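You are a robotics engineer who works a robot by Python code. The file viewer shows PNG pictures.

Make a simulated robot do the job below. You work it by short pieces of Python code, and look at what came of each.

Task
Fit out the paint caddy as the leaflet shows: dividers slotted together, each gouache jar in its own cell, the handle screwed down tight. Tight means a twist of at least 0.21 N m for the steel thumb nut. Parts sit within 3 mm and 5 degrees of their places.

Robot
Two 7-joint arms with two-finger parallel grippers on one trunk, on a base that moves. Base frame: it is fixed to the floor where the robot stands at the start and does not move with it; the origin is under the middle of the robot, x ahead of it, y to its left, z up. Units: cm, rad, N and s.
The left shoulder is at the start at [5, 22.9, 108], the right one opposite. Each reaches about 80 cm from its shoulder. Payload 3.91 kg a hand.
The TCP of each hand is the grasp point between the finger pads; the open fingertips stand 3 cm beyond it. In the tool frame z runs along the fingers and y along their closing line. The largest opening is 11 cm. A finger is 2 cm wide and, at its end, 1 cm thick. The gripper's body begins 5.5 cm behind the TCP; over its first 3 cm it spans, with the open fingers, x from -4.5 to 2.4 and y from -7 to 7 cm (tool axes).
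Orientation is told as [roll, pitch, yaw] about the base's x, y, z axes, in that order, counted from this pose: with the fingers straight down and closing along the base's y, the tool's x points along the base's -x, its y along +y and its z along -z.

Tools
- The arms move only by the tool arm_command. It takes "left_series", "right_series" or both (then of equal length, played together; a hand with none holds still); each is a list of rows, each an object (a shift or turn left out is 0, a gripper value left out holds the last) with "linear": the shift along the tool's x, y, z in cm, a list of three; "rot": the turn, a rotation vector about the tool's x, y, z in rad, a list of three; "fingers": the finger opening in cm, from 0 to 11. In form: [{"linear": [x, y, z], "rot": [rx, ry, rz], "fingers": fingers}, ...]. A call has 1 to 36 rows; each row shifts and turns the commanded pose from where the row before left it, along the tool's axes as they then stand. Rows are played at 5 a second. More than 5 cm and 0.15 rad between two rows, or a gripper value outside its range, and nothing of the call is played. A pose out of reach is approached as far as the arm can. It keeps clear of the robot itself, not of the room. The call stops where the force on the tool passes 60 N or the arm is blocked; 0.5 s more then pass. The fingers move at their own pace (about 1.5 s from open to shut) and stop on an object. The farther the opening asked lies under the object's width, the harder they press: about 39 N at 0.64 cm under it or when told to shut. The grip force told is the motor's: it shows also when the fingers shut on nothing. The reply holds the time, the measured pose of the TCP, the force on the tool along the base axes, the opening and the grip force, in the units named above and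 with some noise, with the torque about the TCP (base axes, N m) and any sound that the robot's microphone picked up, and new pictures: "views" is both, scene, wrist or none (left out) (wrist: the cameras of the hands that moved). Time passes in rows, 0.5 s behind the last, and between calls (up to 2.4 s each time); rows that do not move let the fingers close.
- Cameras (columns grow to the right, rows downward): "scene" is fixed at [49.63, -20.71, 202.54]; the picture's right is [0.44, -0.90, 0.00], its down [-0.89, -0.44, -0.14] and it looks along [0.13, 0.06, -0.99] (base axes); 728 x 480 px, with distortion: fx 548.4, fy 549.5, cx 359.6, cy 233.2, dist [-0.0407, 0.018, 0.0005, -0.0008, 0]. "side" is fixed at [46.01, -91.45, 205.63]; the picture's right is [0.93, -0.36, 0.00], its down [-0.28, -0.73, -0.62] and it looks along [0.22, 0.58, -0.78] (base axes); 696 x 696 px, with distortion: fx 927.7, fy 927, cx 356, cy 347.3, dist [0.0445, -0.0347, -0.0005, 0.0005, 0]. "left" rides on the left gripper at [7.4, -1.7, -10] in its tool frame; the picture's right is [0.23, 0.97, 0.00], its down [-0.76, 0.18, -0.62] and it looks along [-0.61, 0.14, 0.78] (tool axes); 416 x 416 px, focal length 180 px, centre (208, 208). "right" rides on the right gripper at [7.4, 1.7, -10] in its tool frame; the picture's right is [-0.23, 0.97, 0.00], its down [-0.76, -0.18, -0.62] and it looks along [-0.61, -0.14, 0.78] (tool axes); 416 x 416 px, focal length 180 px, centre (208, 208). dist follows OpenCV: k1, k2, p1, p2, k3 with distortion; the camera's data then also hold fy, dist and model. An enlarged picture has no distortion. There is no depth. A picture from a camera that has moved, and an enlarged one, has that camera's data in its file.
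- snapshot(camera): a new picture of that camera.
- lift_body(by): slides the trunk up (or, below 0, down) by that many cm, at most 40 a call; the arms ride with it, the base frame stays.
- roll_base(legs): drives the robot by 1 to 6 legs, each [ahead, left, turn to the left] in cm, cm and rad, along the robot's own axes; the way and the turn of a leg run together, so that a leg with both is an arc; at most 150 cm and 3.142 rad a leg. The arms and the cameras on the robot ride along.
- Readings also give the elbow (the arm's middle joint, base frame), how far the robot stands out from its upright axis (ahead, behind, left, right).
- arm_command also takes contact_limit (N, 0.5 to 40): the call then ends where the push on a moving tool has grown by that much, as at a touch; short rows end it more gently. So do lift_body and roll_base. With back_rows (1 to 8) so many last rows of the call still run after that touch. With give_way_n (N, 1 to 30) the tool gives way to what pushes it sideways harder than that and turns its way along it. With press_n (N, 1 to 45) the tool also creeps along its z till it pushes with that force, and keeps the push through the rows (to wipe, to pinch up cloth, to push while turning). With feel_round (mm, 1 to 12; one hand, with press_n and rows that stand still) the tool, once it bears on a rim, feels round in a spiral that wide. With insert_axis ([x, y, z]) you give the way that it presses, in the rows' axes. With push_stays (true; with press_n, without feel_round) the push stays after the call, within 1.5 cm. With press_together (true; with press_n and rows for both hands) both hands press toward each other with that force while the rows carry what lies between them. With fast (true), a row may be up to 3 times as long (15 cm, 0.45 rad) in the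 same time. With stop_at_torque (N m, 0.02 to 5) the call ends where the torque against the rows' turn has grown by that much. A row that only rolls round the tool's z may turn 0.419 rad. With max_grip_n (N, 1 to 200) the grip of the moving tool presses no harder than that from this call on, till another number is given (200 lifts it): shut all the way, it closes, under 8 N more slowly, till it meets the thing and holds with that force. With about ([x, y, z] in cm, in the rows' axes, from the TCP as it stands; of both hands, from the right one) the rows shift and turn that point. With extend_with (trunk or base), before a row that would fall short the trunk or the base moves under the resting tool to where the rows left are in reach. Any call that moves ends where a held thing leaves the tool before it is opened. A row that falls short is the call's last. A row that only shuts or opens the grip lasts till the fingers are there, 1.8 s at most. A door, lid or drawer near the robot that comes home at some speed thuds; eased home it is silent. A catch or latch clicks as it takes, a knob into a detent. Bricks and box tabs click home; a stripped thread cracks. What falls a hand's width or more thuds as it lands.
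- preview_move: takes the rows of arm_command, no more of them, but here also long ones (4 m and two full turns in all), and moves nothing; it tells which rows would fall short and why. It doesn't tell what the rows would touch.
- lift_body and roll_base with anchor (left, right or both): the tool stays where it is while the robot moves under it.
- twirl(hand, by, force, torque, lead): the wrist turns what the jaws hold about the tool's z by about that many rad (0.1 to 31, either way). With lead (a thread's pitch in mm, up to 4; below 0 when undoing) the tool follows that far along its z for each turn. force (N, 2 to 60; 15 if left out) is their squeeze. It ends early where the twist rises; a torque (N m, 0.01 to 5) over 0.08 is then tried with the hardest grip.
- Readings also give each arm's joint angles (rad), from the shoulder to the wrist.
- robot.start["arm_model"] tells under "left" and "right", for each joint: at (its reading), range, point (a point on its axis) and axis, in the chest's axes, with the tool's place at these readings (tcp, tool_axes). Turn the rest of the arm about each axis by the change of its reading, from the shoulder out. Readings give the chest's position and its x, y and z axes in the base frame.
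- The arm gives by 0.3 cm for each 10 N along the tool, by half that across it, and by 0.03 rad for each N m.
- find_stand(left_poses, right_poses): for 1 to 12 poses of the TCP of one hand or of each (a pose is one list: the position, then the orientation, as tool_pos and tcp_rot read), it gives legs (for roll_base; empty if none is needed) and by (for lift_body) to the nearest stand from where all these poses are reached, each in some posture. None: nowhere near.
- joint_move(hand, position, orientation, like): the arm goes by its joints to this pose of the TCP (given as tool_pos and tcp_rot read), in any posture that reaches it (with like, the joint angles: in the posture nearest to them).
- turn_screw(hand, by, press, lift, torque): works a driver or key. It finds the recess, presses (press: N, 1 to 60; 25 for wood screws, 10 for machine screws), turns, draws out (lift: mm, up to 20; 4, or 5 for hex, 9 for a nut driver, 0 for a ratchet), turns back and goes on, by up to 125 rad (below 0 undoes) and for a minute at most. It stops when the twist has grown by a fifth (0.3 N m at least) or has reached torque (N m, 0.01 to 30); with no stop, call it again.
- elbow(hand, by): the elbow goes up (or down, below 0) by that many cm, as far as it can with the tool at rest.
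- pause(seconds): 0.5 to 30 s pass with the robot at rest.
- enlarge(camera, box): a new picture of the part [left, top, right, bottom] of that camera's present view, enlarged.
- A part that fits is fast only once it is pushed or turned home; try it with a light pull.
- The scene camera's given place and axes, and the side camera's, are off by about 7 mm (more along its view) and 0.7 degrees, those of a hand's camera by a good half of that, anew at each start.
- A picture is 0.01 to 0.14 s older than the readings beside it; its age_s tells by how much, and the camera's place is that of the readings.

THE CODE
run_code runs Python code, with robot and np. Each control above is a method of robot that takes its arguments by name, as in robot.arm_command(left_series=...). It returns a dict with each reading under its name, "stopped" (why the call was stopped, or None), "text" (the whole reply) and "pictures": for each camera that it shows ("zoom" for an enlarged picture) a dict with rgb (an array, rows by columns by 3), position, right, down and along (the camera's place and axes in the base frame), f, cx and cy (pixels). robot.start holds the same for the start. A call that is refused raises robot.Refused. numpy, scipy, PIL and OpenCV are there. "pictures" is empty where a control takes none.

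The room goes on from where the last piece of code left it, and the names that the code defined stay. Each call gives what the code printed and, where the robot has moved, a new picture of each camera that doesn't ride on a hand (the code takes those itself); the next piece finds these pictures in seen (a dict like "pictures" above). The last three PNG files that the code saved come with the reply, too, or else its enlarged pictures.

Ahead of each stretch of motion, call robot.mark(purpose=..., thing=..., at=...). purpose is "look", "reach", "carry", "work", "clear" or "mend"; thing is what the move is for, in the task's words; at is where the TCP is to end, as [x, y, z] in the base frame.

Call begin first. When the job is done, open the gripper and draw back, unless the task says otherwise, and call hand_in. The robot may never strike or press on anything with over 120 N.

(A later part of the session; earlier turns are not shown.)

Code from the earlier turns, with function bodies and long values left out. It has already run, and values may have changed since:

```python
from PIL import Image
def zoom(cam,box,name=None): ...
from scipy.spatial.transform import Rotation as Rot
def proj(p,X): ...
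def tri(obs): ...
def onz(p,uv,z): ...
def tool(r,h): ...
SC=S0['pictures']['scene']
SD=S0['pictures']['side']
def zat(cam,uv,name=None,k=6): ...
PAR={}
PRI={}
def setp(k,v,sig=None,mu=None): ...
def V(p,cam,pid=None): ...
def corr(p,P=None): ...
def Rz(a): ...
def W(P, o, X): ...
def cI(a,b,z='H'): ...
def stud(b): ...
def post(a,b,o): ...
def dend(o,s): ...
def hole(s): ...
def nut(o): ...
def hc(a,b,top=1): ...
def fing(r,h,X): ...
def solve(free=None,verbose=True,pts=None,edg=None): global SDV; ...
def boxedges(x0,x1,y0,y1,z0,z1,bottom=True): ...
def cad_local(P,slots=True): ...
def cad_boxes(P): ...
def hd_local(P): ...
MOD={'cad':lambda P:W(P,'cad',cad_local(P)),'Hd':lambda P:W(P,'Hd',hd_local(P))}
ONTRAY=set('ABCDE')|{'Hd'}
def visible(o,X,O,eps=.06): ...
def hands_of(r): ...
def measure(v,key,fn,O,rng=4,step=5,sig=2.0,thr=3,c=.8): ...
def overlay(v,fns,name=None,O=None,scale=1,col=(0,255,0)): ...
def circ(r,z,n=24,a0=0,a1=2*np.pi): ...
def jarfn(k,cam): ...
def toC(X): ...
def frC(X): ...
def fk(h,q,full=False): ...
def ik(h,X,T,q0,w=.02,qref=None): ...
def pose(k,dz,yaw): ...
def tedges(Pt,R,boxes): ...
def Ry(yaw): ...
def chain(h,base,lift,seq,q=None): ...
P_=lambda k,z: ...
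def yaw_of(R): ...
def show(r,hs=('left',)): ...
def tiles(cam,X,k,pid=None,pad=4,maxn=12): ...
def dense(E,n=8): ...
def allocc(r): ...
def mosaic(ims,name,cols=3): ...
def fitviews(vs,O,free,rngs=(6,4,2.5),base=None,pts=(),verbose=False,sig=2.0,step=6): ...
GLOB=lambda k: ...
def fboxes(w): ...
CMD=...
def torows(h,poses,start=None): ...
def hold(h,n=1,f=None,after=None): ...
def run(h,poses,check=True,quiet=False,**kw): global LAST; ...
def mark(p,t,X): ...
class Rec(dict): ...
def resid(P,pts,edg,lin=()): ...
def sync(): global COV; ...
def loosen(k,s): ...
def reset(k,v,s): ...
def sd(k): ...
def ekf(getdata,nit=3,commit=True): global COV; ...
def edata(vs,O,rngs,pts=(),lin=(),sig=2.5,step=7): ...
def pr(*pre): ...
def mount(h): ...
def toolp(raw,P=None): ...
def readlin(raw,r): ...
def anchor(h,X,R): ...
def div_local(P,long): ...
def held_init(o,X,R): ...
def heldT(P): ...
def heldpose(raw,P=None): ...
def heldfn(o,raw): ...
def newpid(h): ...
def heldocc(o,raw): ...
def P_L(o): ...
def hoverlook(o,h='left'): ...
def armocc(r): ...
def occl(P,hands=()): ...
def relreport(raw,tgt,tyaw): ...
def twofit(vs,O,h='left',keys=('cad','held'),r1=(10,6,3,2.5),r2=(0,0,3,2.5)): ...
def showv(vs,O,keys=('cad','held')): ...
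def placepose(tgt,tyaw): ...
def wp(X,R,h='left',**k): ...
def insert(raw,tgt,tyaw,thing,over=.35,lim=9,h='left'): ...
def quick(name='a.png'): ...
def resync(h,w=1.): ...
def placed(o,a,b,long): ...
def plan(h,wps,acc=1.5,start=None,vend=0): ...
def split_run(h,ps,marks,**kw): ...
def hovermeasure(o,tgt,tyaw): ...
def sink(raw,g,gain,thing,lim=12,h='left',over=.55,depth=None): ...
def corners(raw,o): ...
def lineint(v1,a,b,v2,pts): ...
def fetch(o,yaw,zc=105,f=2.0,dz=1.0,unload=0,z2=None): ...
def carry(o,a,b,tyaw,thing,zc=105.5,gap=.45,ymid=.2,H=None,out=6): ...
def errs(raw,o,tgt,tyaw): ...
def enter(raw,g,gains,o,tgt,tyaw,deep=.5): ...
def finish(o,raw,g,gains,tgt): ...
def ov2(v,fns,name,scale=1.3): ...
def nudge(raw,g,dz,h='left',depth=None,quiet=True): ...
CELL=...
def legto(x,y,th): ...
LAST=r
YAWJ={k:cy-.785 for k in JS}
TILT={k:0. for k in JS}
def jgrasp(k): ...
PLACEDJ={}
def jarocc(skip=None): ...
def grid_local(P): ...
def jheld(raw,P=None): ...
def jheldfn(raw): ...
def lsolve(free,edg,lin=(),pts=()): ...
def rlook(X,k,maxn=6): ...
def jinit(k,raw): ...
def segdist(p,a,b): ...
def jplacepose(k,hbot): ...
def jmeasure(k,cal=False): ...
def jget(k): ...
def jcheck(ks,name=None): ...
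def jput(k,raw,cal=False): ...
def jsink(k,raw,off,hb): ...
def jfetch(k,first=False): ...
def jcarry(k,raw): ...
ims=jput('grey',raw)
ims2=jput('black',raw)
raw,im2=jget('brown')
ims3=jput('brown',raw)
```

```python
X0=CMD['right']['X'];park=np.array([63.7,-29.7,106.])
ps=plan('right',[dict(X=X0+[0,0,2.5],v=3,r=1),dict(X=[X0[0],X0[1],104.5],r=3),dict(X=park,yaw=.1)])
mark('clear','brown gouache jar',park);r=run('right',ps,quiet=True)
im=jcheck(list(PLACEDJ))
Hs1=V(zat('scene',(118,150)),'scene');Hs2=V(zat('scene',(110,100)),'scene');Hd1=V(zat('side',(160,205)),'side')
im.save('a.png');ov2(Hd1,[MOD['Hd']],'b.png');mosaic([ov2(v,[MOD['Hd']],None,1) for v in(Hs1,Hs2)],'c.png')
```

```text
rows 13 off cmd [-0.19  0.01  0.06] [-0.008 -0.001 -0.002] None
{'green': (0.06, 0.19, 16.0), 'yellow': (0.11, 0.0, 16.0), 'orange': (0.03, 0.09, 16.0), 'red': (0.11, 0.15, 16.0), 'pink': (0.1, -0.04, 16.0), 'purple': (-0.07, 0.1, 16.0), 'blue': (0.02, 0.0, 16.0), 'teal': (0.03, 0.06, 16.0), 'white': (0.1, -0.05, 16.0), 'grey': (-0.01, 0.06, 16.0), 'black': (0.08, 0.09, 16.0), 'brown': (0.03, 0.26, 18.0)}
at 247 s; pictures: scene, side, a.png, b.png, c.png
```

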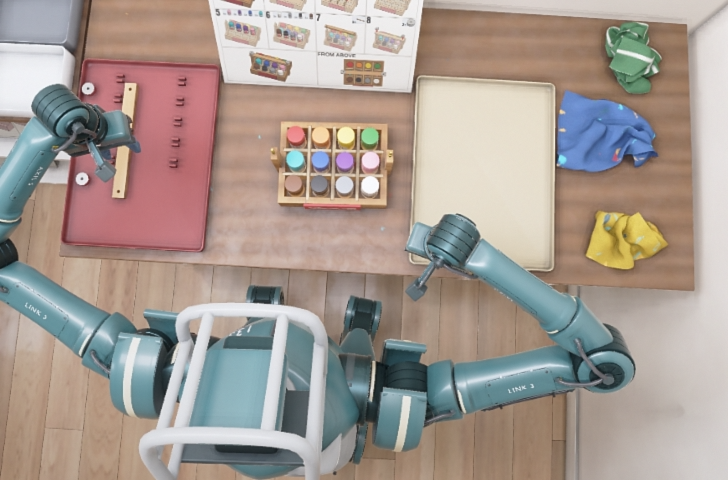

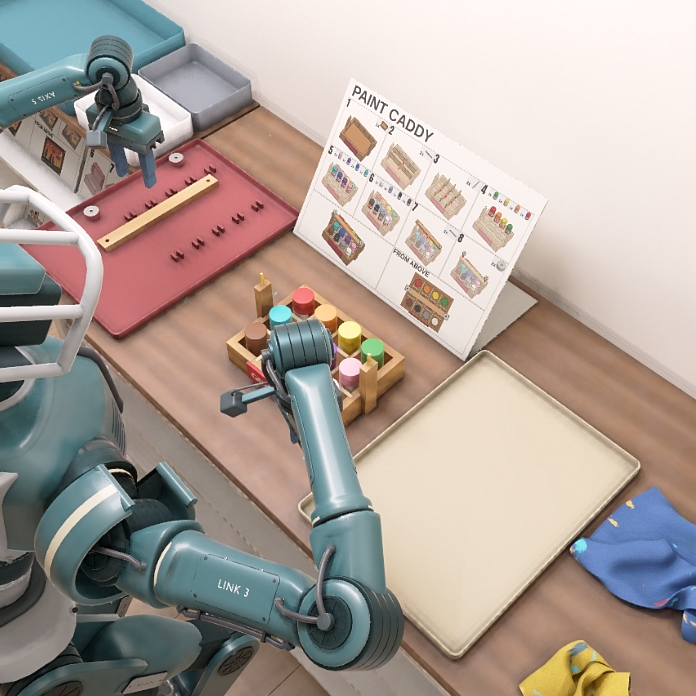

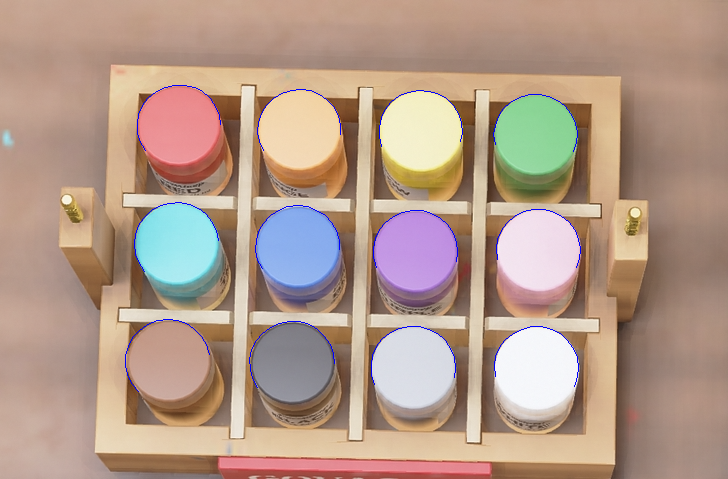

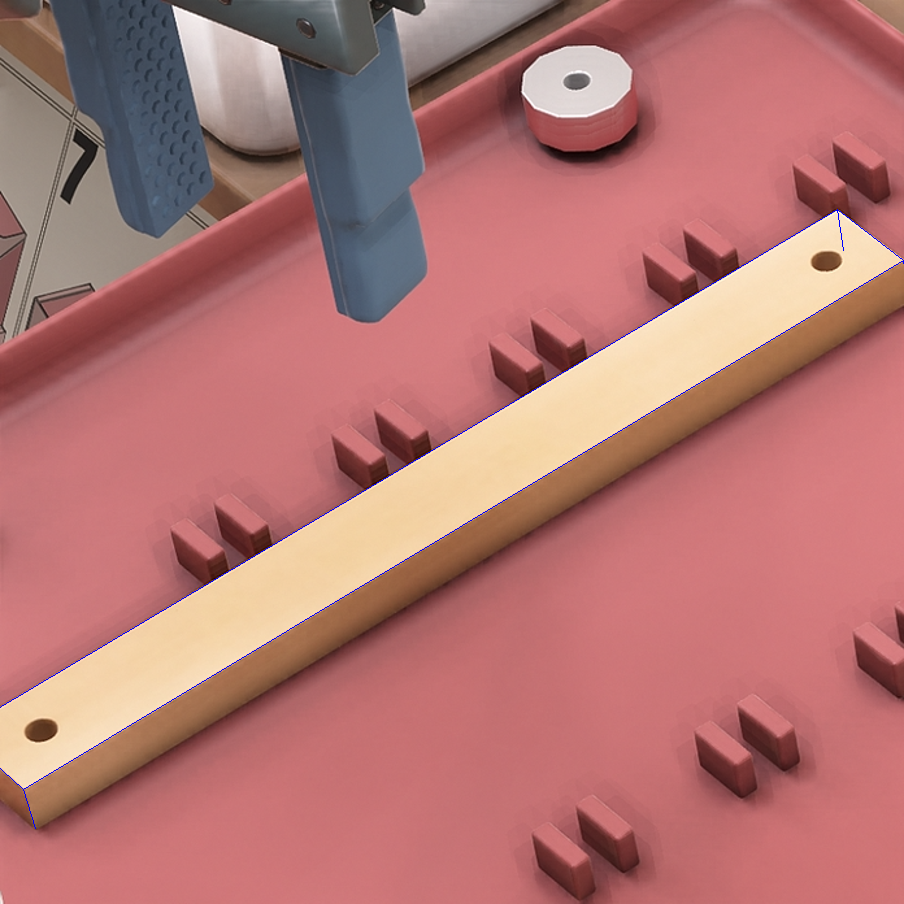

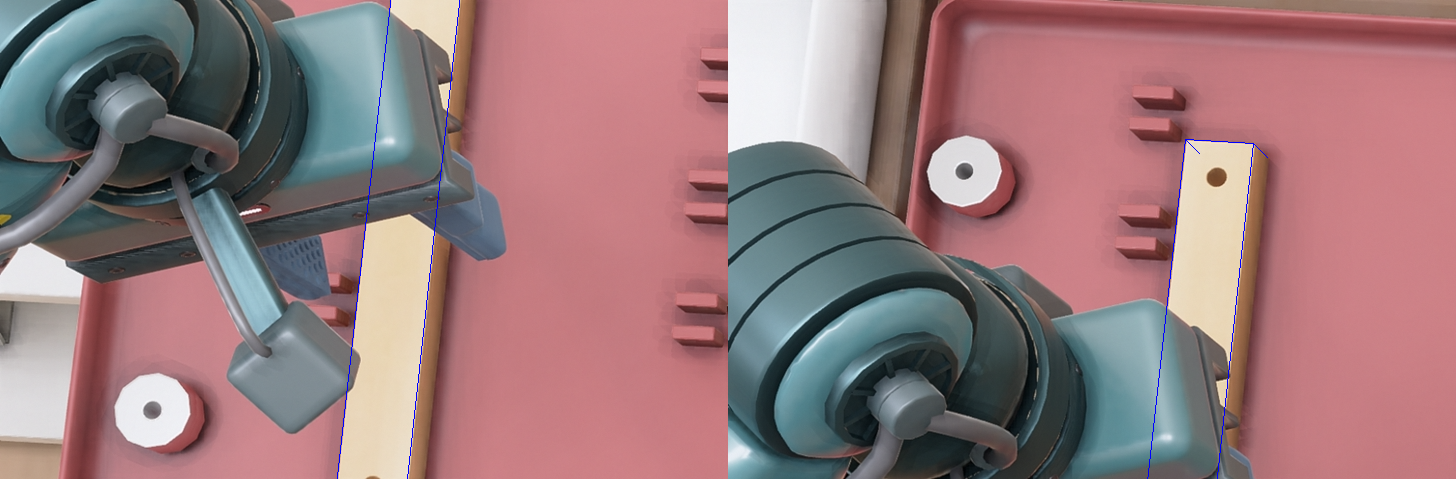

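```python
def jfine(k,views):
    O=allocc(LAST)+jarocc(k);setp('q_a',CELL[k][0],.5);setp('q_b',CELL[k][1]+(.2 if k in('brown','green') else 0),.5);setp('q_h',PAR['hf']+PAR['jh'],.15)
    def mk(v):
        def fn(P):
            c=frC([P['q_a'],P['q_b'],0]);a=np.arctan2(c[1]-v['position'][1],c[0]-v['position'][0]);return circ(P['jr'],P['q_h'],16,a-1.6,a+1.6)+c
        return fn
    fs=[mk(v) for v in views]
    for rng in(10,6,4):
        E=[e for i,(v,f) in enumerate(zip(views,fs)) for e in[measure(v,f'q{i}',f,O,rng=rng,thr=2,c=rng/3,step=4)] if e];lsolve(lambda kk:kk.startswith('q_'),E)
    print(k,round(PAR['q_a']-CELL[k][0],3),round(PAR['q_b']-CELL[k][1],3),'h',round(PAR['q_h'],2),[len(e['i']) for e in E])
    return [ov2(v,[f],None,1) for v,f in zip(views,fs)]
def cadcheck():
    vs=[V(zoom('scene',[268,108,400,208]),'scene'),V(zat('side',(275,320)),'side'),V(zat('side',(355,385)),'side')];O=allocc(LAST)+jarocc();old=np.array([PAR['cad_x'],PAR['cad_y'],PAR['cad_yaw']])
    for k in('cad_x','cad_y','cad_yaw'): PRI[k]=(PAR[k],.5 if k!='cad_yaw' else .05)
    for rng in(6,3,2.5):
        E=[e for v in vs for e in[measure(v,'cad',MOD['cad'],O,rng=rng,thr=4,c=max(1,rng/3))] if e];lsolve(lambda k:k.startswith('cad_'),E)
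    print('caddy moved',np.array2string(np.array([PAR['cad_x'],PAR['cad_y'],PAR['cad_yaw']])-old,precision=4))
cadcheck();ims=[]
for k in('brown','red','green'):
    X=frC([*CELL[k],7]);vv=[V(zat('scene',proj(corr(SC),X),k=8),'scene'),V(zat('side',proj(corr(SD),X),k=10),'side')];ims.append(jfine(k,vv))
mosaic(ims[0],'a.png')
```

```text
caddy moved [-0.003   0.0009  0.0002]
brown 0.056 0.212 h 7.32 [48, 41]
red 0.083 0.148 h 7.37 [48, 70]
green 0.043 0.191 h 7.37 [48, 74]
at 247 s; pictures: a.png
```

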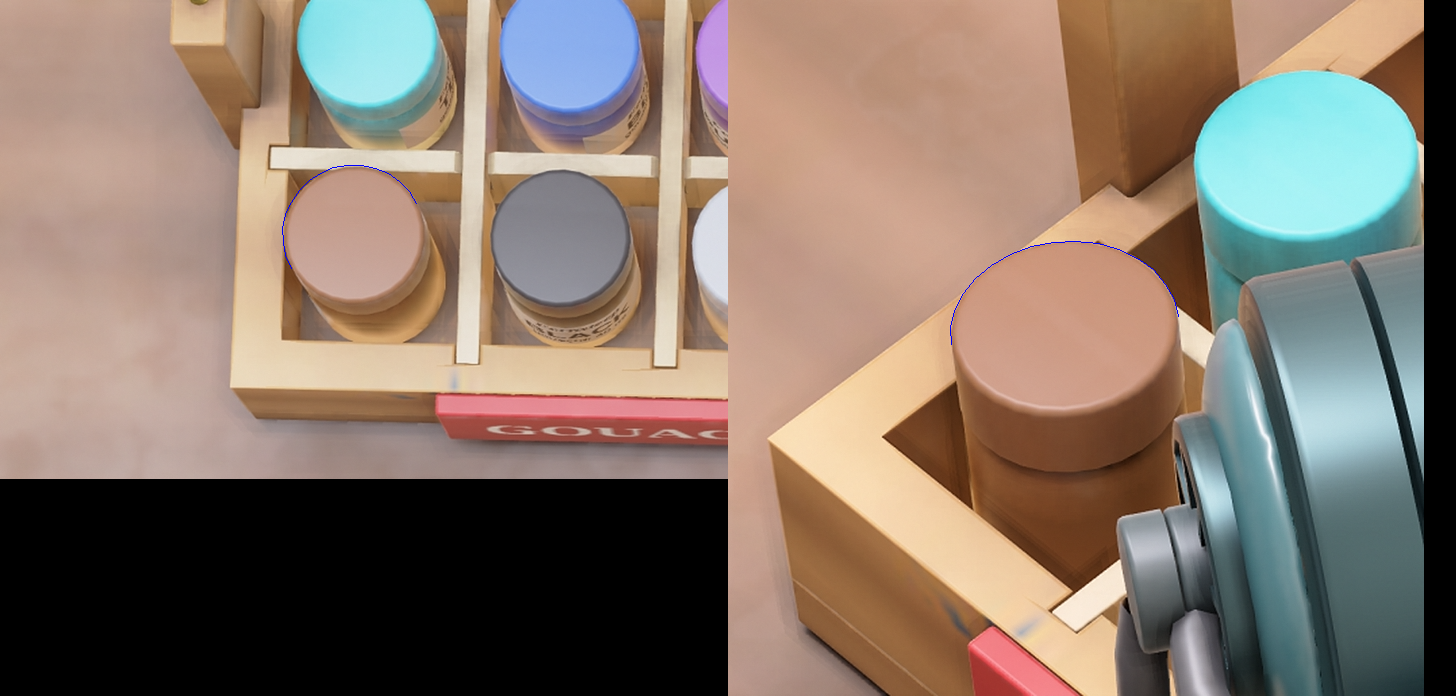

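```python
def toH(X): return (np.asarray(X)-W(PAR,'Hd',[0,0,0]))@Rz(PAR['Hd_yaw'])
print('stand height',tri([(corr(Hs2),(410,208)),(corr(Hd1),(np.array([691,226])/1.3))])[0]-[0,0,PAR['ztray']])
for uv in[(172,527),(210,562),(183,520),(217,502),(228,494),(266,528),(333,432),(370,465),(388,400),(425,432),(490,342),(527,372),(545,311),(582,343)]: print(uv,toH(onz(corr(Hd1),np.array(uv)/1.3,PAR['ztray']+1.0)))
def nut_local(P,hole=True):
    a=np.arange(13)*np.pi/6+np.pi/12;r=P['nr']/np.cos(np.pi/12);X=np.stack([r*np.cos(a),r*np.sin(a),0*a],1)
    return np.concatenate([np.stack([X[:-1],X[1:]],1),circ(P['nhr'],0,6)]) if hole else np.stack([X[:-1],X[1:]],1)
setp('nr',1.3,.2);setp('nhr',.27,.1);setp('nh',1.4,.3)
for o in('N1','N2'): MOD[o]=(lambda o:lambda P:W(P,o,nut_local(P,False)+[0,0,P['nh']]))(o)
Nv={'N1':[V(zat('scene',(88,89),k=12),'scene'),V(zat('side',(176,159),k=14),'side')],'N2':[V(zat('scene',(82,179),k=12),'scene'),V(zat('side',(92,212),k=14),'side')]}
mosaic([ov2(v,[MOD[o]],None,1) for o in Nv for v in Nv[o]],'a.png',2)
```

```text
stand height [66.429 46.612  2.106]
(172, 527) [-5.266  3.804  1.   ]
(210, 562) [-5.329  2.196  1.   ]
(183, 520) [-4.937  3.819  1.   ]
(217, 502) [-3.99   3.762  1.   ]
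(228, 494) [-3.638  3.805  1.   ]
(266, 528) [-3.688  2.219  1.   ]
(333, 432) [-0.546  3.812  1.   ]
(370, 465) [-0.605  2.258  1.   ]
(388, 400) [1.084 3.802 1.   ]
(425, 432) [1.038 2.27  1.   ]
(490, 342) [4.111 3.744 1.   ]
(527, 372) [4.097 2.258 1.   ]
(545, 311) [5.756 3.705 1.   ]
(582, 343) [5.691 2.156 1.   ]
at 247 s; pictures: a.png
```

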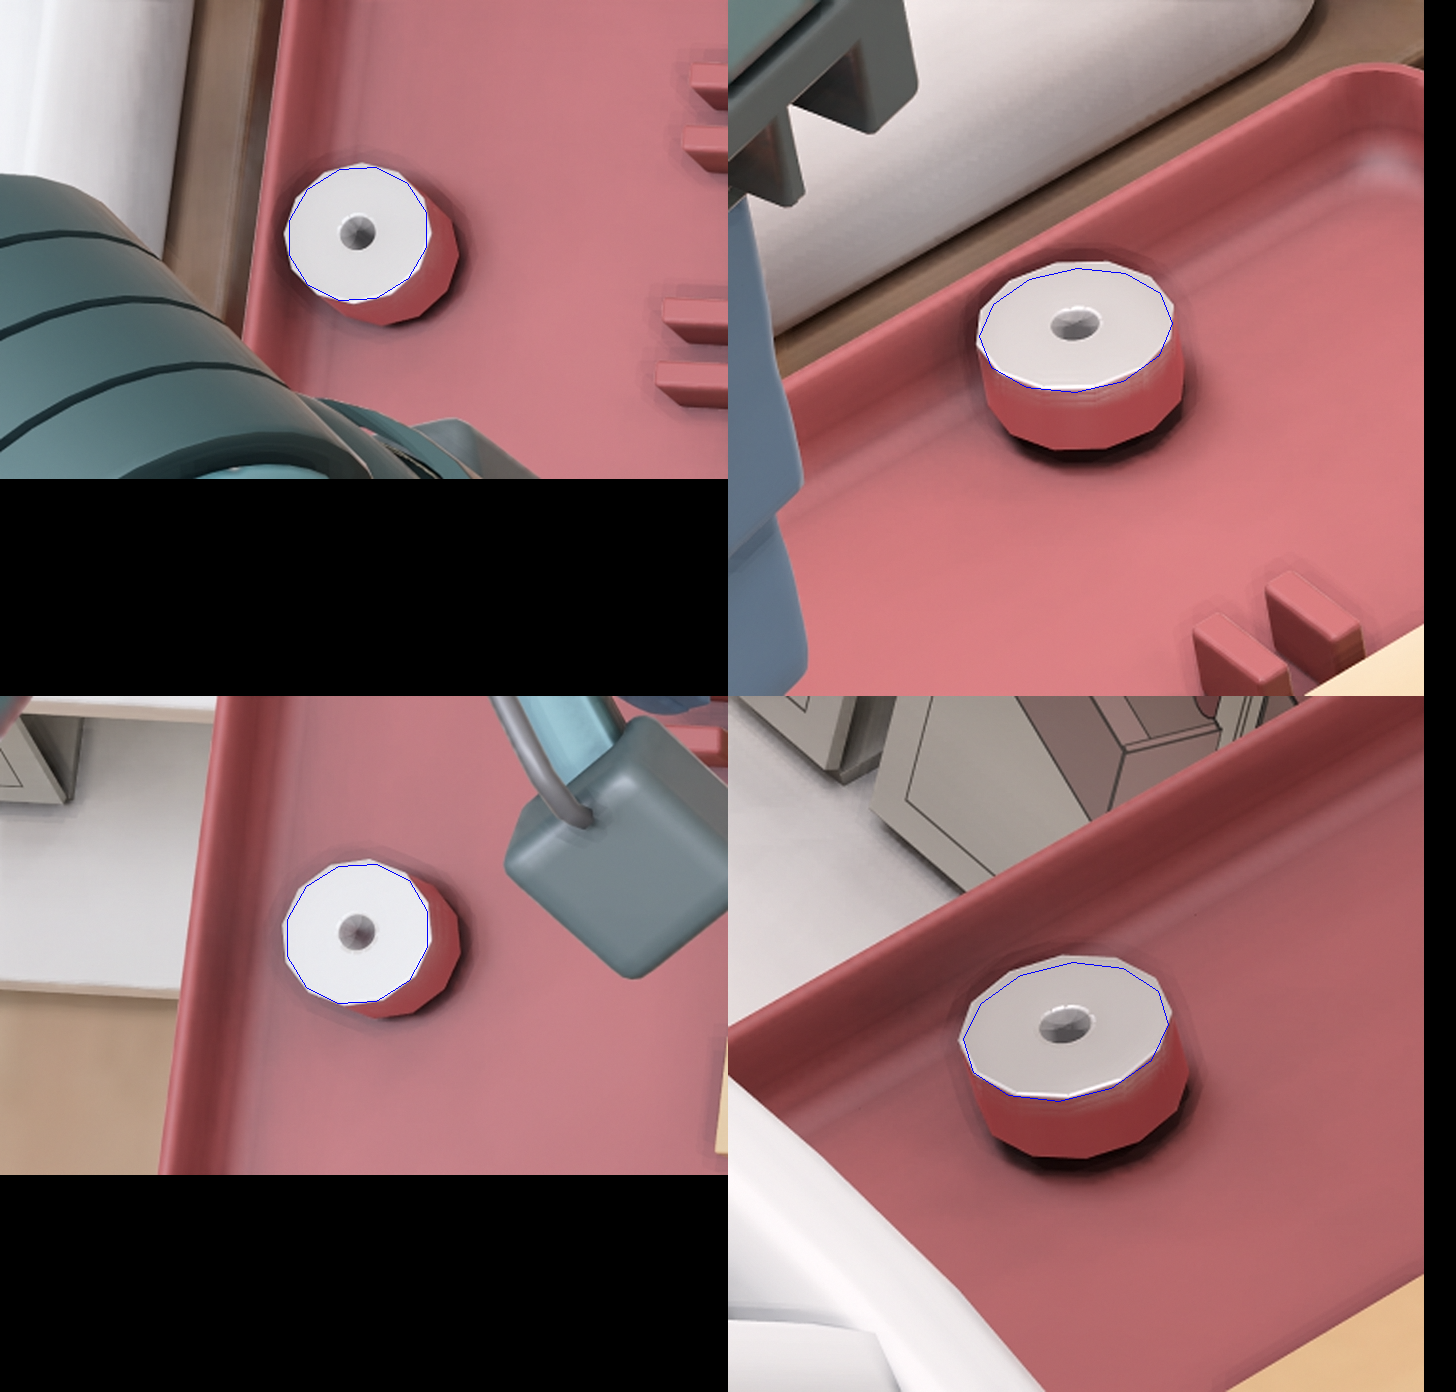

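```python
setp('nb',.3,.3)
def nutfit(o,v):
    def f(P):
        top=W(P,o,nut_local(P,False)+[0,0,P['nh']]);bot=W(P,o,nut_local(P,False)+[0,0,P['nb']])
        c=W(PAR,o,[0,0,0]);m=W(PAR,o,nut_local(PAR,False)).mean(1)-c;d=v['position']-c;d[2]=0;d/=np.linalg.norm(d);s=m@d/1.3
        return np.concatenate([top[s<.1],bot[s>.5]])
    return f
for o,y in(('N1',.2),('N2',.12)): setp(o+'_yaw',y,.3);PRI[o+'_x']=(PAR[o+'_x'],.5);PRI[o+'_y']=(PAR[o+'_y'],.5)
PAR['nr']=1.36;PAR['nh']=1.5
for rng in(8,5,3,3):
    E=[e for o in Nv for i,v in enumerate(Nv[o]) for e in[measure(v,o+str(i),nutfit(o,v),[],rng=rng,thr=3,c=rng/3,step=4)] if e]
    lsolve(lambda k:k.startswith(('N1_','N2_','nr','nb')) or k=='nh',E)
print({k:round(float(PAR[k]),3) for k in PAR if k.startswith(('N1_','N2_','nr','nb','nh'))})
mosaic([ov2(v,[nutfit(o,v)],None,.7) for o in Nv for v in Nv[o]],'a.png',4)
rawL,tv=tiles('left',W(PAR,'Hd',[[x,3,1] for x in np.linspace(-6,6,12)]),4,newpid('left'))
G=np.array([[W(PAR,'Hd',[x,1.5,1.3]),W(PAR,'Hd',[x,4,1.3])] for x in(-3.35,-1.35,1.35,3.35)])
mosaic([ov2(v,[MOD['Hd'],G],None,1.5) for v in tv],'b.png');ov2(Hd1,[G],'c.png',1)
```

```text
{'nh': 1.576, 'N1_x': 65.055, 'N1_y': 53.501, 'N1_yaw': 0.199, 'N2_x': 46.686, 'N2_y': 44.327, 'N2_yaw': 0.093, 'nr': 1.352, 'nhr': 0.27, 'nb': 0.464}
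at 247 s; pictures: b.png, c.png
```

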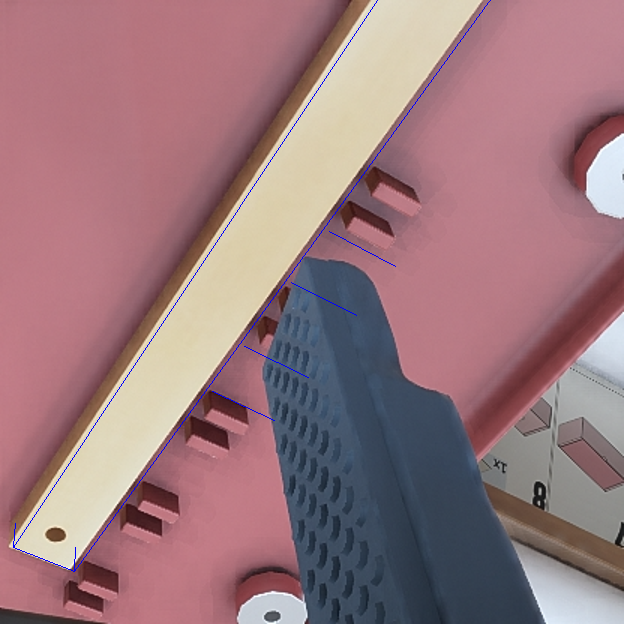

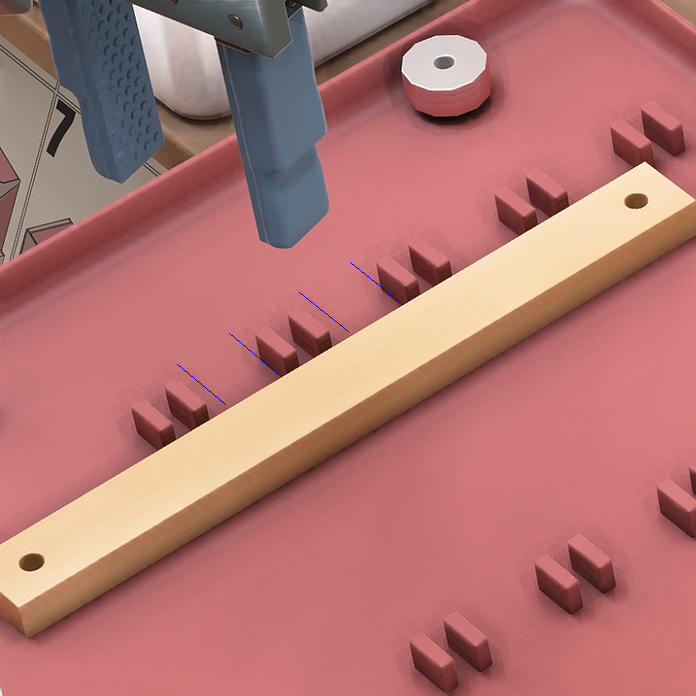

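```python
cy=PAR['cad_yaw'];B3=frC([-51.6,13.1,0]);leg=legto(B3[0],B3[1],cy-.5);print(B3,leg)
XG=W(PAR,'Hd',[-2.35,0,3.27]);mark('reach','handle',XG)
r=robot.roll_base(legs=[leg]);LAST=r;show(r,['left','right']);print(r['chest axes'],toC(r['chest position']))
for h in('left','right'):
    CMD[h].pop('yaw',None);Pt,R=tool(LAST,h);CMD[h].update(X=Pt,R=R,yaw=yaw_of(R));resync(h)
c=np.array(LAST['chest position']);Rb=np.array(LAST['chest axes']).T;q=np.array(LAST['left_joint angles'])
for n,X,y in[('Hd',XG,.407),('put',frC([0,-2.35,14.6]),cy+1.57),('N2',W(PAR,'N2',[0,0,3.5]),1.66),('R',frC([0,-11.6,17.6]),1.66),('N1',W(PAR,'N1',[0,0,3.5]),1.77),('L',frC([0,11.6,17.6]),1.77)]:
    q,e=ik('left',Rb.T@(X-c),Rb.T@Ry(y),q);p=fk('left',q,True)[2];print(n,round(e,2),q.round(2),round(np.linalg.norm(p[5]-p[1]),1))
```

```text
[ 21.199 -13.65   85.009] [-5.672111292884317, 3.2903962860115428, -0.4006752376765675]
t 248.9 stopped None
left pos [64.83, 19.12, 106.09] rot [-0.001, 0.005, 0.3] F [-0.2, -0.2, 0.4] T [-0.01, 0.01, 0.0] w 4.57 g 0.1 
  q [1.963, 1.138, -1.522, 1.733, -1.326, 1.941, -2.14] elbow [42.62, 35.24, 113.75] chest [21.06, -13.7, 108.05]
right pos [49.7, -40.17, 106.02] rot [-0.005, 0.002, -0.296] F [-0.1, -0.3, 0.3] T [-0.02, 0.01, 0.02] w 4.55 g 0.1 
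  q [2.368, 1.141, -1.794, 2.236, -0.998, 1.772, -1.785] elbow [34.16, -64.64, 118.27] chest [21.06, -13.7, 108.05]
['stops so far: 1']
[[0.9985, -0.054, -0.0002], [0.054, 0.9985, 0.0001], [0.0002, -0.0001, 1.0]] [-51.747  13.113  23.041]
  anchor by [-0.067 -0.075 -0.031] [-0.    -0.001 -0.001]
  anchor by [0.016 0.011 0.036] [ 0.001 -0.     0.   ]
Hd 0.01 [ 1.74  1.73 -1.73  1.75 -1.59  1.58 -2.65] 42.2
put 0.0 [ 1.83  0.41 -1.65  1.33 -1.34  1.66 -0.16] 50.5
N2 0.0 [ 1.82  2.03 -1.71  1.83 -1.65  1.68 -1.62] 40.4
R 0.02 [ 1.86  0.04 -1.65  0.81 -1.32  1.72 -0.65] 57.7
N1 0.0 [ 1.71  1.27 -1.81  0.73 -1.46  1.52 -1.87] 58.4
L 0.0 [ 1.95  0.83 -1.66  1.69 -1.29  1.73 -0.45] 43.5
at 249 s; pictures: scene, side
```

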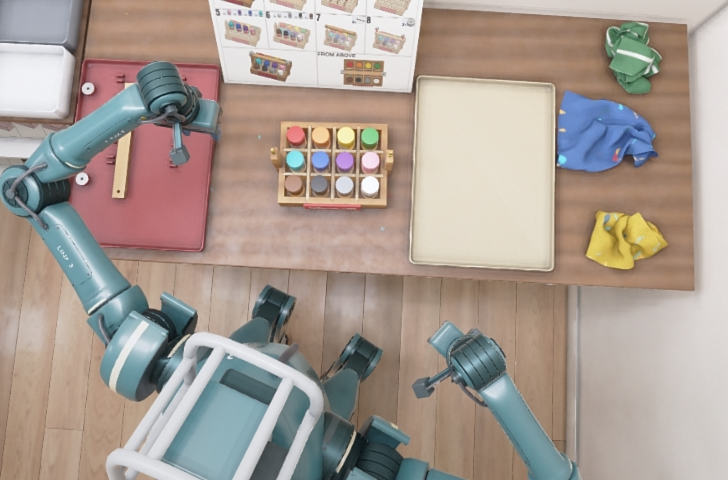

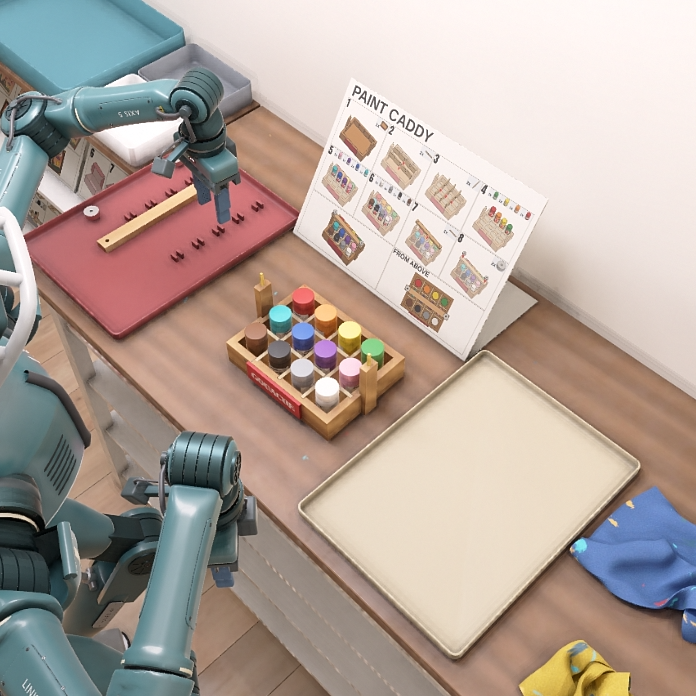

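```python
XG=W(PAR,'Hd',[-2.35,0,3.27]);mark('reach','handle',XG)
ps=plan('left',[dict(X=XG+[0,0,8],yaw=PAR['Hd_yaw'],tilt=(0,0),f=4.0,r=6),dict(X=XG+[0,0,2.2])])
r=run('left',ps,quiet=True)
def llook(X,k,maxn=6):
    pid=newpid('left');raw=V(robot.snapshot(camera='left')['pictures']['left'],'left',pid)
    lin=readlin(raw,LAST);lsolve(lambda k:k.startswith(pid+'_'),[],[lin])
    return raw,lin,(tiles('left',X,k,pid,maxn=maxn)[1] if X is not None else [])
setp('hr',.39,.05)
def hd_local(P): return np.concatenate([np.array(boxedges(-P['hL'],P['hL'],-P['hw'],P['hw'],0,P['hh'],False),float)]+[circ(P['hr'],P['hh'],8)+[s*P['hole'],0,0] for s in(-1,1)])
O=allocc(LAST);X=dense(MOD['Hd'](PAR),12);raw,lin,tv=llook(X[(toH(X)[:,0]<-1)],3)
for rng in(10,5,3):
    E=[e for v in tv for e in[measure(v,'Hd',MOD['Hd'],O,rng=rng,thr=4,c=rng/3)] if e];lsolve(lambda k:k.startswith(raw['pid']+'_') or k=='hr',E,[lin])
print(toH(toolp(raw)[0]),PAR['hr'])
mosaic([ov2(v,[MOD['Hd'],G],None,1) for v in tv]+[Image.fromarray(raw['rgb'])],'a.png')
```

```text
rows 11 off cmd [-0.049 -0.106 -0.022] [ 0.002 -0.004  0.004] None
[-2.419  0.106  5.346] 0.4016298309719736
at 252 s; pictures: scene, side, a.png
```

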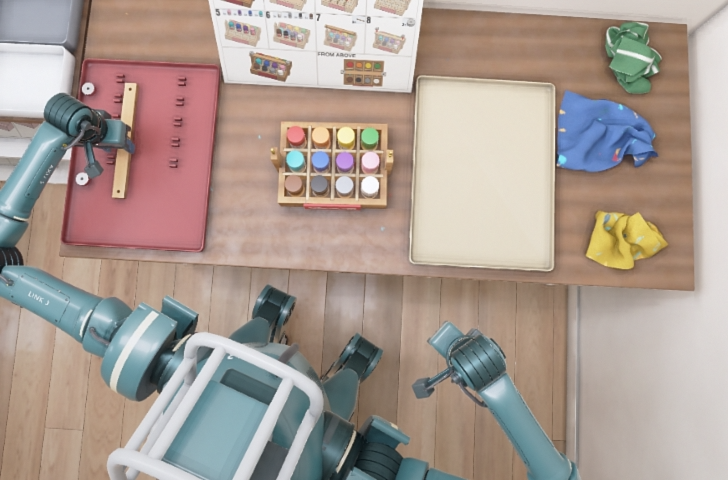

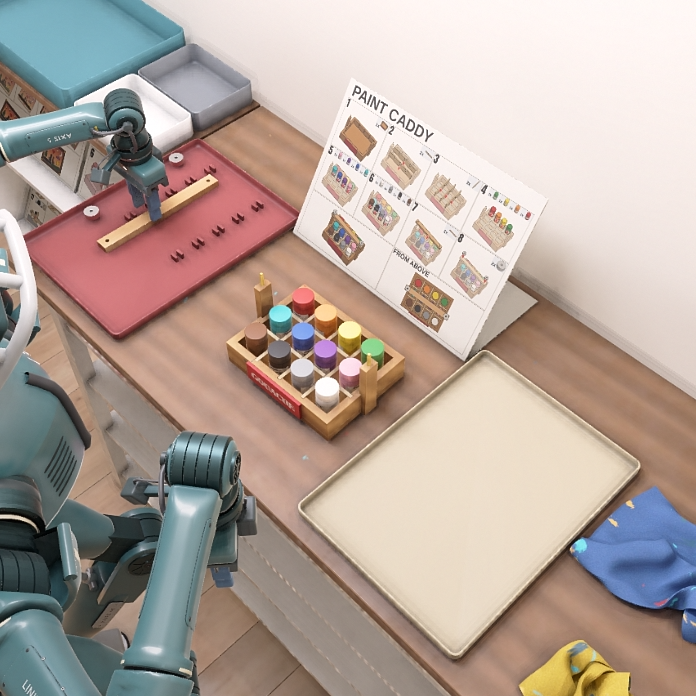

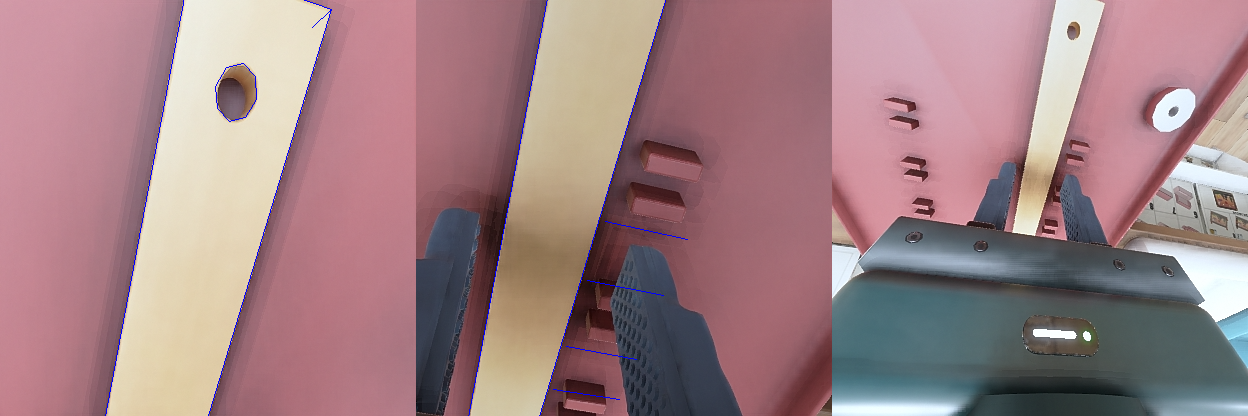

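```python
anchor('left',*toolp(raw))
ps=plan('left',[dict(X=XG,yaw=PAR['Hd_yaw'],tilt=(0,0),v=1.2)]);ps+=hold('left',1,None,ps[-1]);ps+=hold('left',1,0.,ps[-1])
r=run('left',ps,max_grip_n=32)
assert not r['stopped'] and 2.3<r['left_width']<2.7
raw,lin,_=llook(None,0);X,R=toolp(raw);d=(W(PAR,'Hd',[0,0,PAR['hh']])-X)@R;print(d);ONTRAY.discard('Hd')
for k,v,s in[('h_x',d[0],.2),('h_z',d[2],.1),('h_y',0,.03),('h_p',0,.01),('h_w',0,.003),('h_r',0,.004)]: setp(k,v,s)
MOD['held']=heldfn('Hd',raw);O=allocc(LAST)+heldocc('Hd',raw);Xs=dense(MOD['held'](PAR),12);tv=tiles('left',Xs[toH(Xs)[:,0]<-1],3,raw['pid'])[1]
for rng in(10,5,3):
    E=[e for v in tv for e in[measure(v,'held',MOD['held'],O,rng=rng,thr=4,c=rng/3)] if e];rr=lsolve(lambda k:k.startswith('h_'),E)
print({k:round(float(PAR[k]),4) for k in PAR if k.startswith('h_')},rr.cost)
mosaic([ov2(v,[MOD['held']],None,1) for v in tv],'a.png')
```

```text
anchor by [-0.105  0.07  -0.124] [ 0.    -0.002  0.002]
t 253.3 stopped None
left pos [56.43, 39.49, 88.84] rot [0.0, -0.002, 0.411] F [-0.3, 0.5, -0.6] T [0.01, -0.03, 0.02] w 2.48 g 30.5 
  q [1.681, 1.717, -1.663, 1.745, -1.583, 1.587, -2.648] elbow [26.55, 39.79, 107.16] chest [20.94, -13.64, 107.76]
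["left joints allow a turn about the tool's z of: [0.349, -5.585]", 'stops so far: 1']
  rows 5 off cmd [ 0.131 -0.026  0.198] [ 0.001 -0.002  0.004] None
[-2.23   0.068  2.138]
{'h_x': -2.2096, 'h_z': 2.0256, 'h_y': -0.07, 'h_p': 0.0081, 'h_w': -0.0015, 'h_r': -0.0001} 8.986798239725854
at 253 s; pictures: scene, side, a.png
```

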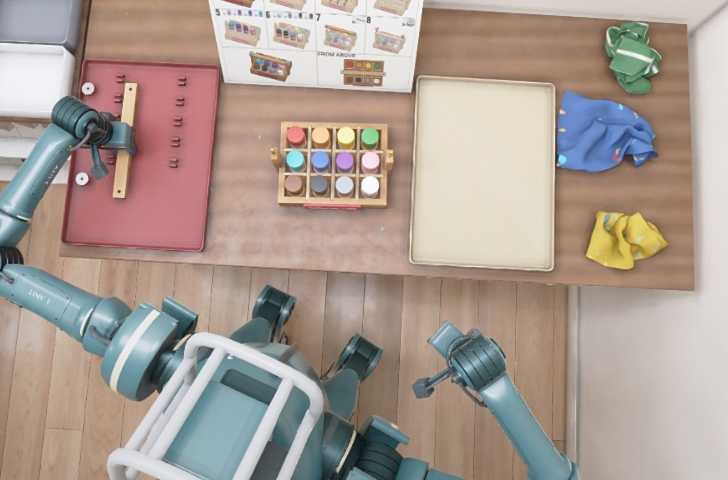

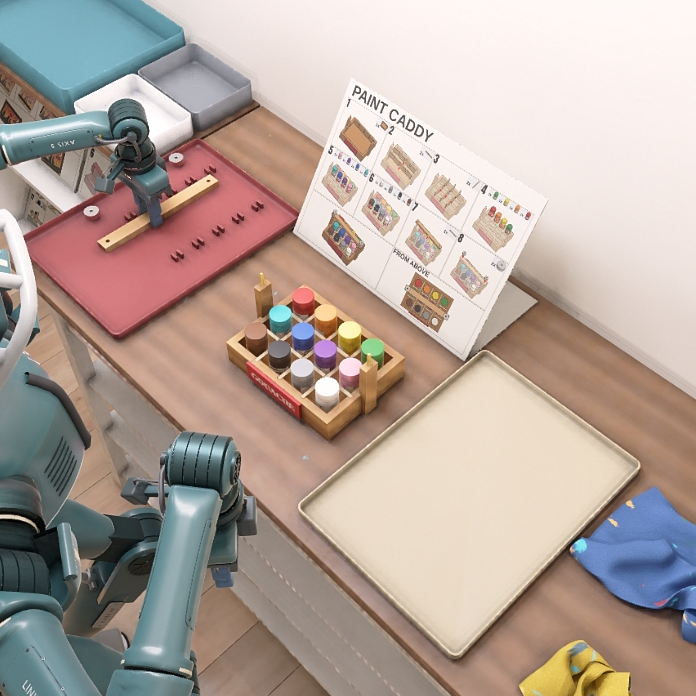

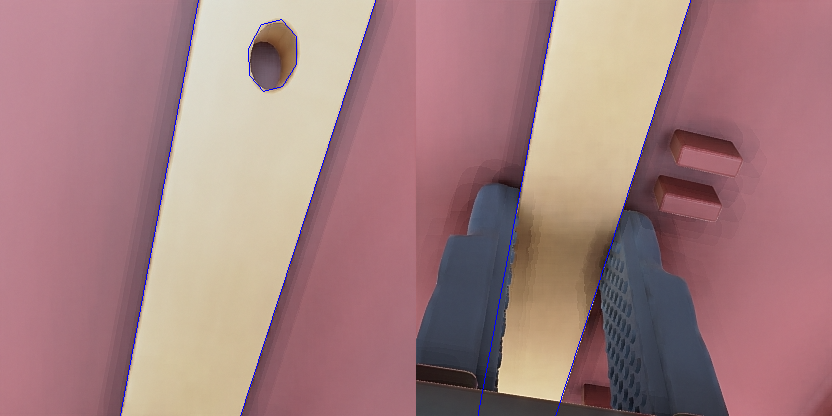

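```python
for k,s in[('left_t0',.08),('left_r1',.002),('left_r2',.002)]: PRI[k]=(PAR[k],s)
PRI['h_y']=(0,.015);PRI['h_w']=(0,.0015)
rr=lsolve(lambda k:k.startswith('h_') or k in('left_t0','left_r1','left_r2'),E);print({k:round(float(PAR[k]),4) for k in PAR if k.startswith(('h_','left_'))})
X,R=toolp(raw);c=CMD['left'];anchor('left',.6*X+.4*c['X'],Rot.from_matrix(np.stack([R,c['R']])).mean().as_matrix());X0=CMD['left']['X']
PAR['h_p']*=.4
Xt,Rt=placepose([0,0,PAR['Hs']+.45+PAR['hh']],np.pi/2);w=wp(Xt,Rt);d=(Xt-X0)*[1,1,0];d/=np.linalg.norm(d);zc=Xt[2]+2.2
ps=plan('left',[dict(X=X0+[0,0,4],r=1.5,v=3),dict(X=np.array([X0[0],X0[1],zc])+d*9,yaw=.407+.28,r=5,tilt=(0,0)),dict(w,X=np.array([Xt[0],Xt[1],zc]),r=1.5),dict(X=Xt+[0,0,.7],v=1.5,r=.2),dict(X=Xt,v=.5)]);ps+=hold('left',2,None,ps[-1])
print([tuple(map(float,toC(p['X']).round(1)))+(round(p['yaw']-cy,2),) for p in ps])
mark('carry','handle',Xt-[0,0,3]);r=run('left',ps)
def hfit(o='Hd'):
    raw,lin,_=llook(None,0);MOD['held']=heldfn(o,raw);O=allocc(LAST)+heldocc(o,raw)+jarocc()
    X=dense(np.concatenate([MOD['cad'](PAR),MOD['grid'](PAR),MOD['held'](PAR)]));vs={}
    for cam,k in[('left',2.8),('side',6),('scene',5)]:
        q=corr(raw) if cam=='left' else corr(SC if cam=='scene' else SD);vs[cam]=tiles(cam,X[visible(q['position'],X,O)],k,raw['pid'] if cam=='left' else None,maxn=6)[1]
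    for k,s in[('h_x',.1),('h_z',.1),('h_p',.015)]: PRI[k]=(PAR[k],s)
    for i,rng in enumerate((10,6,4,2.5)):
        E=[e for c in vs if c=='left' or i>0 for v in vs[c] for ob in(['cad','grid','held'] if c=='left' else ['held']) for e in[measure(v,ob,MOD[ob],O,rng=rng,thr=4,c=max(1,rng/3),sig=2.5,step=7)] if e]
        rr=lsolve(lambda k:k.startswith(('h_',raw['pid']+'_')),E,[lin])
    c,R=heldpose(raw);e=np.array([toC(c+R@[s*PAR['hole'],0,-PAR['hh']])-[0,s*PAR['hole'],PAR['Hs']] for s in(-1,1)])
    print({k:round(float(PAR[k]),4) for k in PAR if k.startswith('h_')},round(rr.cost,1));print('holes vs stud tips (right, left)\n',e)
    mosaic([overlay(v,[MOD[k] for k in('cad','grid','held')],None,O) for v in vs['left'][:6]],'a.png')
    a=V(zoom('side',[235,255,395,415]),'side');b=V(zoom('scene',[258,105,408,215]),'scene');mosaic([ov2(v,[MOD['held']],None,1) for v in(a,b)],'b.png')
    return raw,e
raw,e=hfit()
```

```text
{'left_t0': 0.0668, 'left_r0': -0.0008, 'left_t1': 0.2547, 'left_r1': -0.0003, 'left_t2': -0.1952, 'left_r2': 0.0119, 'h_x': -2.1904, 'h_z': 1.9885, 'h_y': -0.0027, 'h_p': 0.0045, 'h_w': -0.0002, 'h_r': -0.0001}
  anchor by [ 0.081 -0.013  0.102] [ 0.    -0.001  0.002]
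[(2.8, 46.3, 4.7, np.float64(-0.03)), (2.8, 46.2, 7.1, np.float64(-0.03)), (2.7, 44.5, 10.3, np.float64(0.03)), (2.5, 41.9, 13.7, np.float64(0.11)), (2.4, 39.6, 16.8, np.float64(0.18)), (2.3, 36.8, 18.9, np.float64(0.27)), (2.1, 33.5, 19.9, np.float64(0.38)), (1.8, 29.8, 19.9, np.float64(0.5)), (1.6, 25.8, 19.9, np.float64(0.64)), (1.4, 21.7, 19.9, np.float64(0.77)), (1.1, 17.7, 19.9, np.float64(0.91)), (0.9, 13.6, 19.9, np.float64(1.04)), (0.7, 9.6, 19.9, np.float64(1.18)), (0.4, 5.5, 19.9, np.float64(1.31)), (0.2, 1.8, 19.9, np.float64(1.44)), (0.1, -0.9, 19.9, np.float64(1.53)), (-0.0, -2.2, 19.0, np.float64(1.57)), (-0.0, -2.2, 18.2, np.float64(1.57)), (-0.0, -2.2, 17.7, np.float64(1.57)), (-0.0, -2.2, 17.7, np.float64(1.57)), (-0.0, -2.2, 17.7, np.float64(1.57))]
t 257.6 stopped None
left pos [74.55, -5.91, 102.68] rot [0.004, -0.003, 1.999] F [0.6, 0.1, -1.0] T [-0.02, 0.03, -0.01] w 2.48 g 30.2 
  q [1.878, 0.384, -1.618, 1.272, -1.314, 1.723, -0.185] elbow [56.01, 17.12, 116.5] chest [20.99, -13.67, 107.88]
["left joints allow a turn about the tool's z of: [2.793, -3.491]", 'stops so far: 1']
  rows 21 off cmd [ 0.138 -0.292 -0.046] [-0.001  0.004 -0.01 ] None
{'h_x': -2.1531, 'h_z': 2.1561, 'h_y': -0.0071, 'h_p': 0.001, 'h_w': -0.0008, 'h_r': -0.001} 17.6
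holes vs stud tips (right, left)
 [[-0.152 -0.31   0.161]
 [ 0.054 -0.311  0.203]]
at 258 s; pictures: scene, side, a.png, b.png
```

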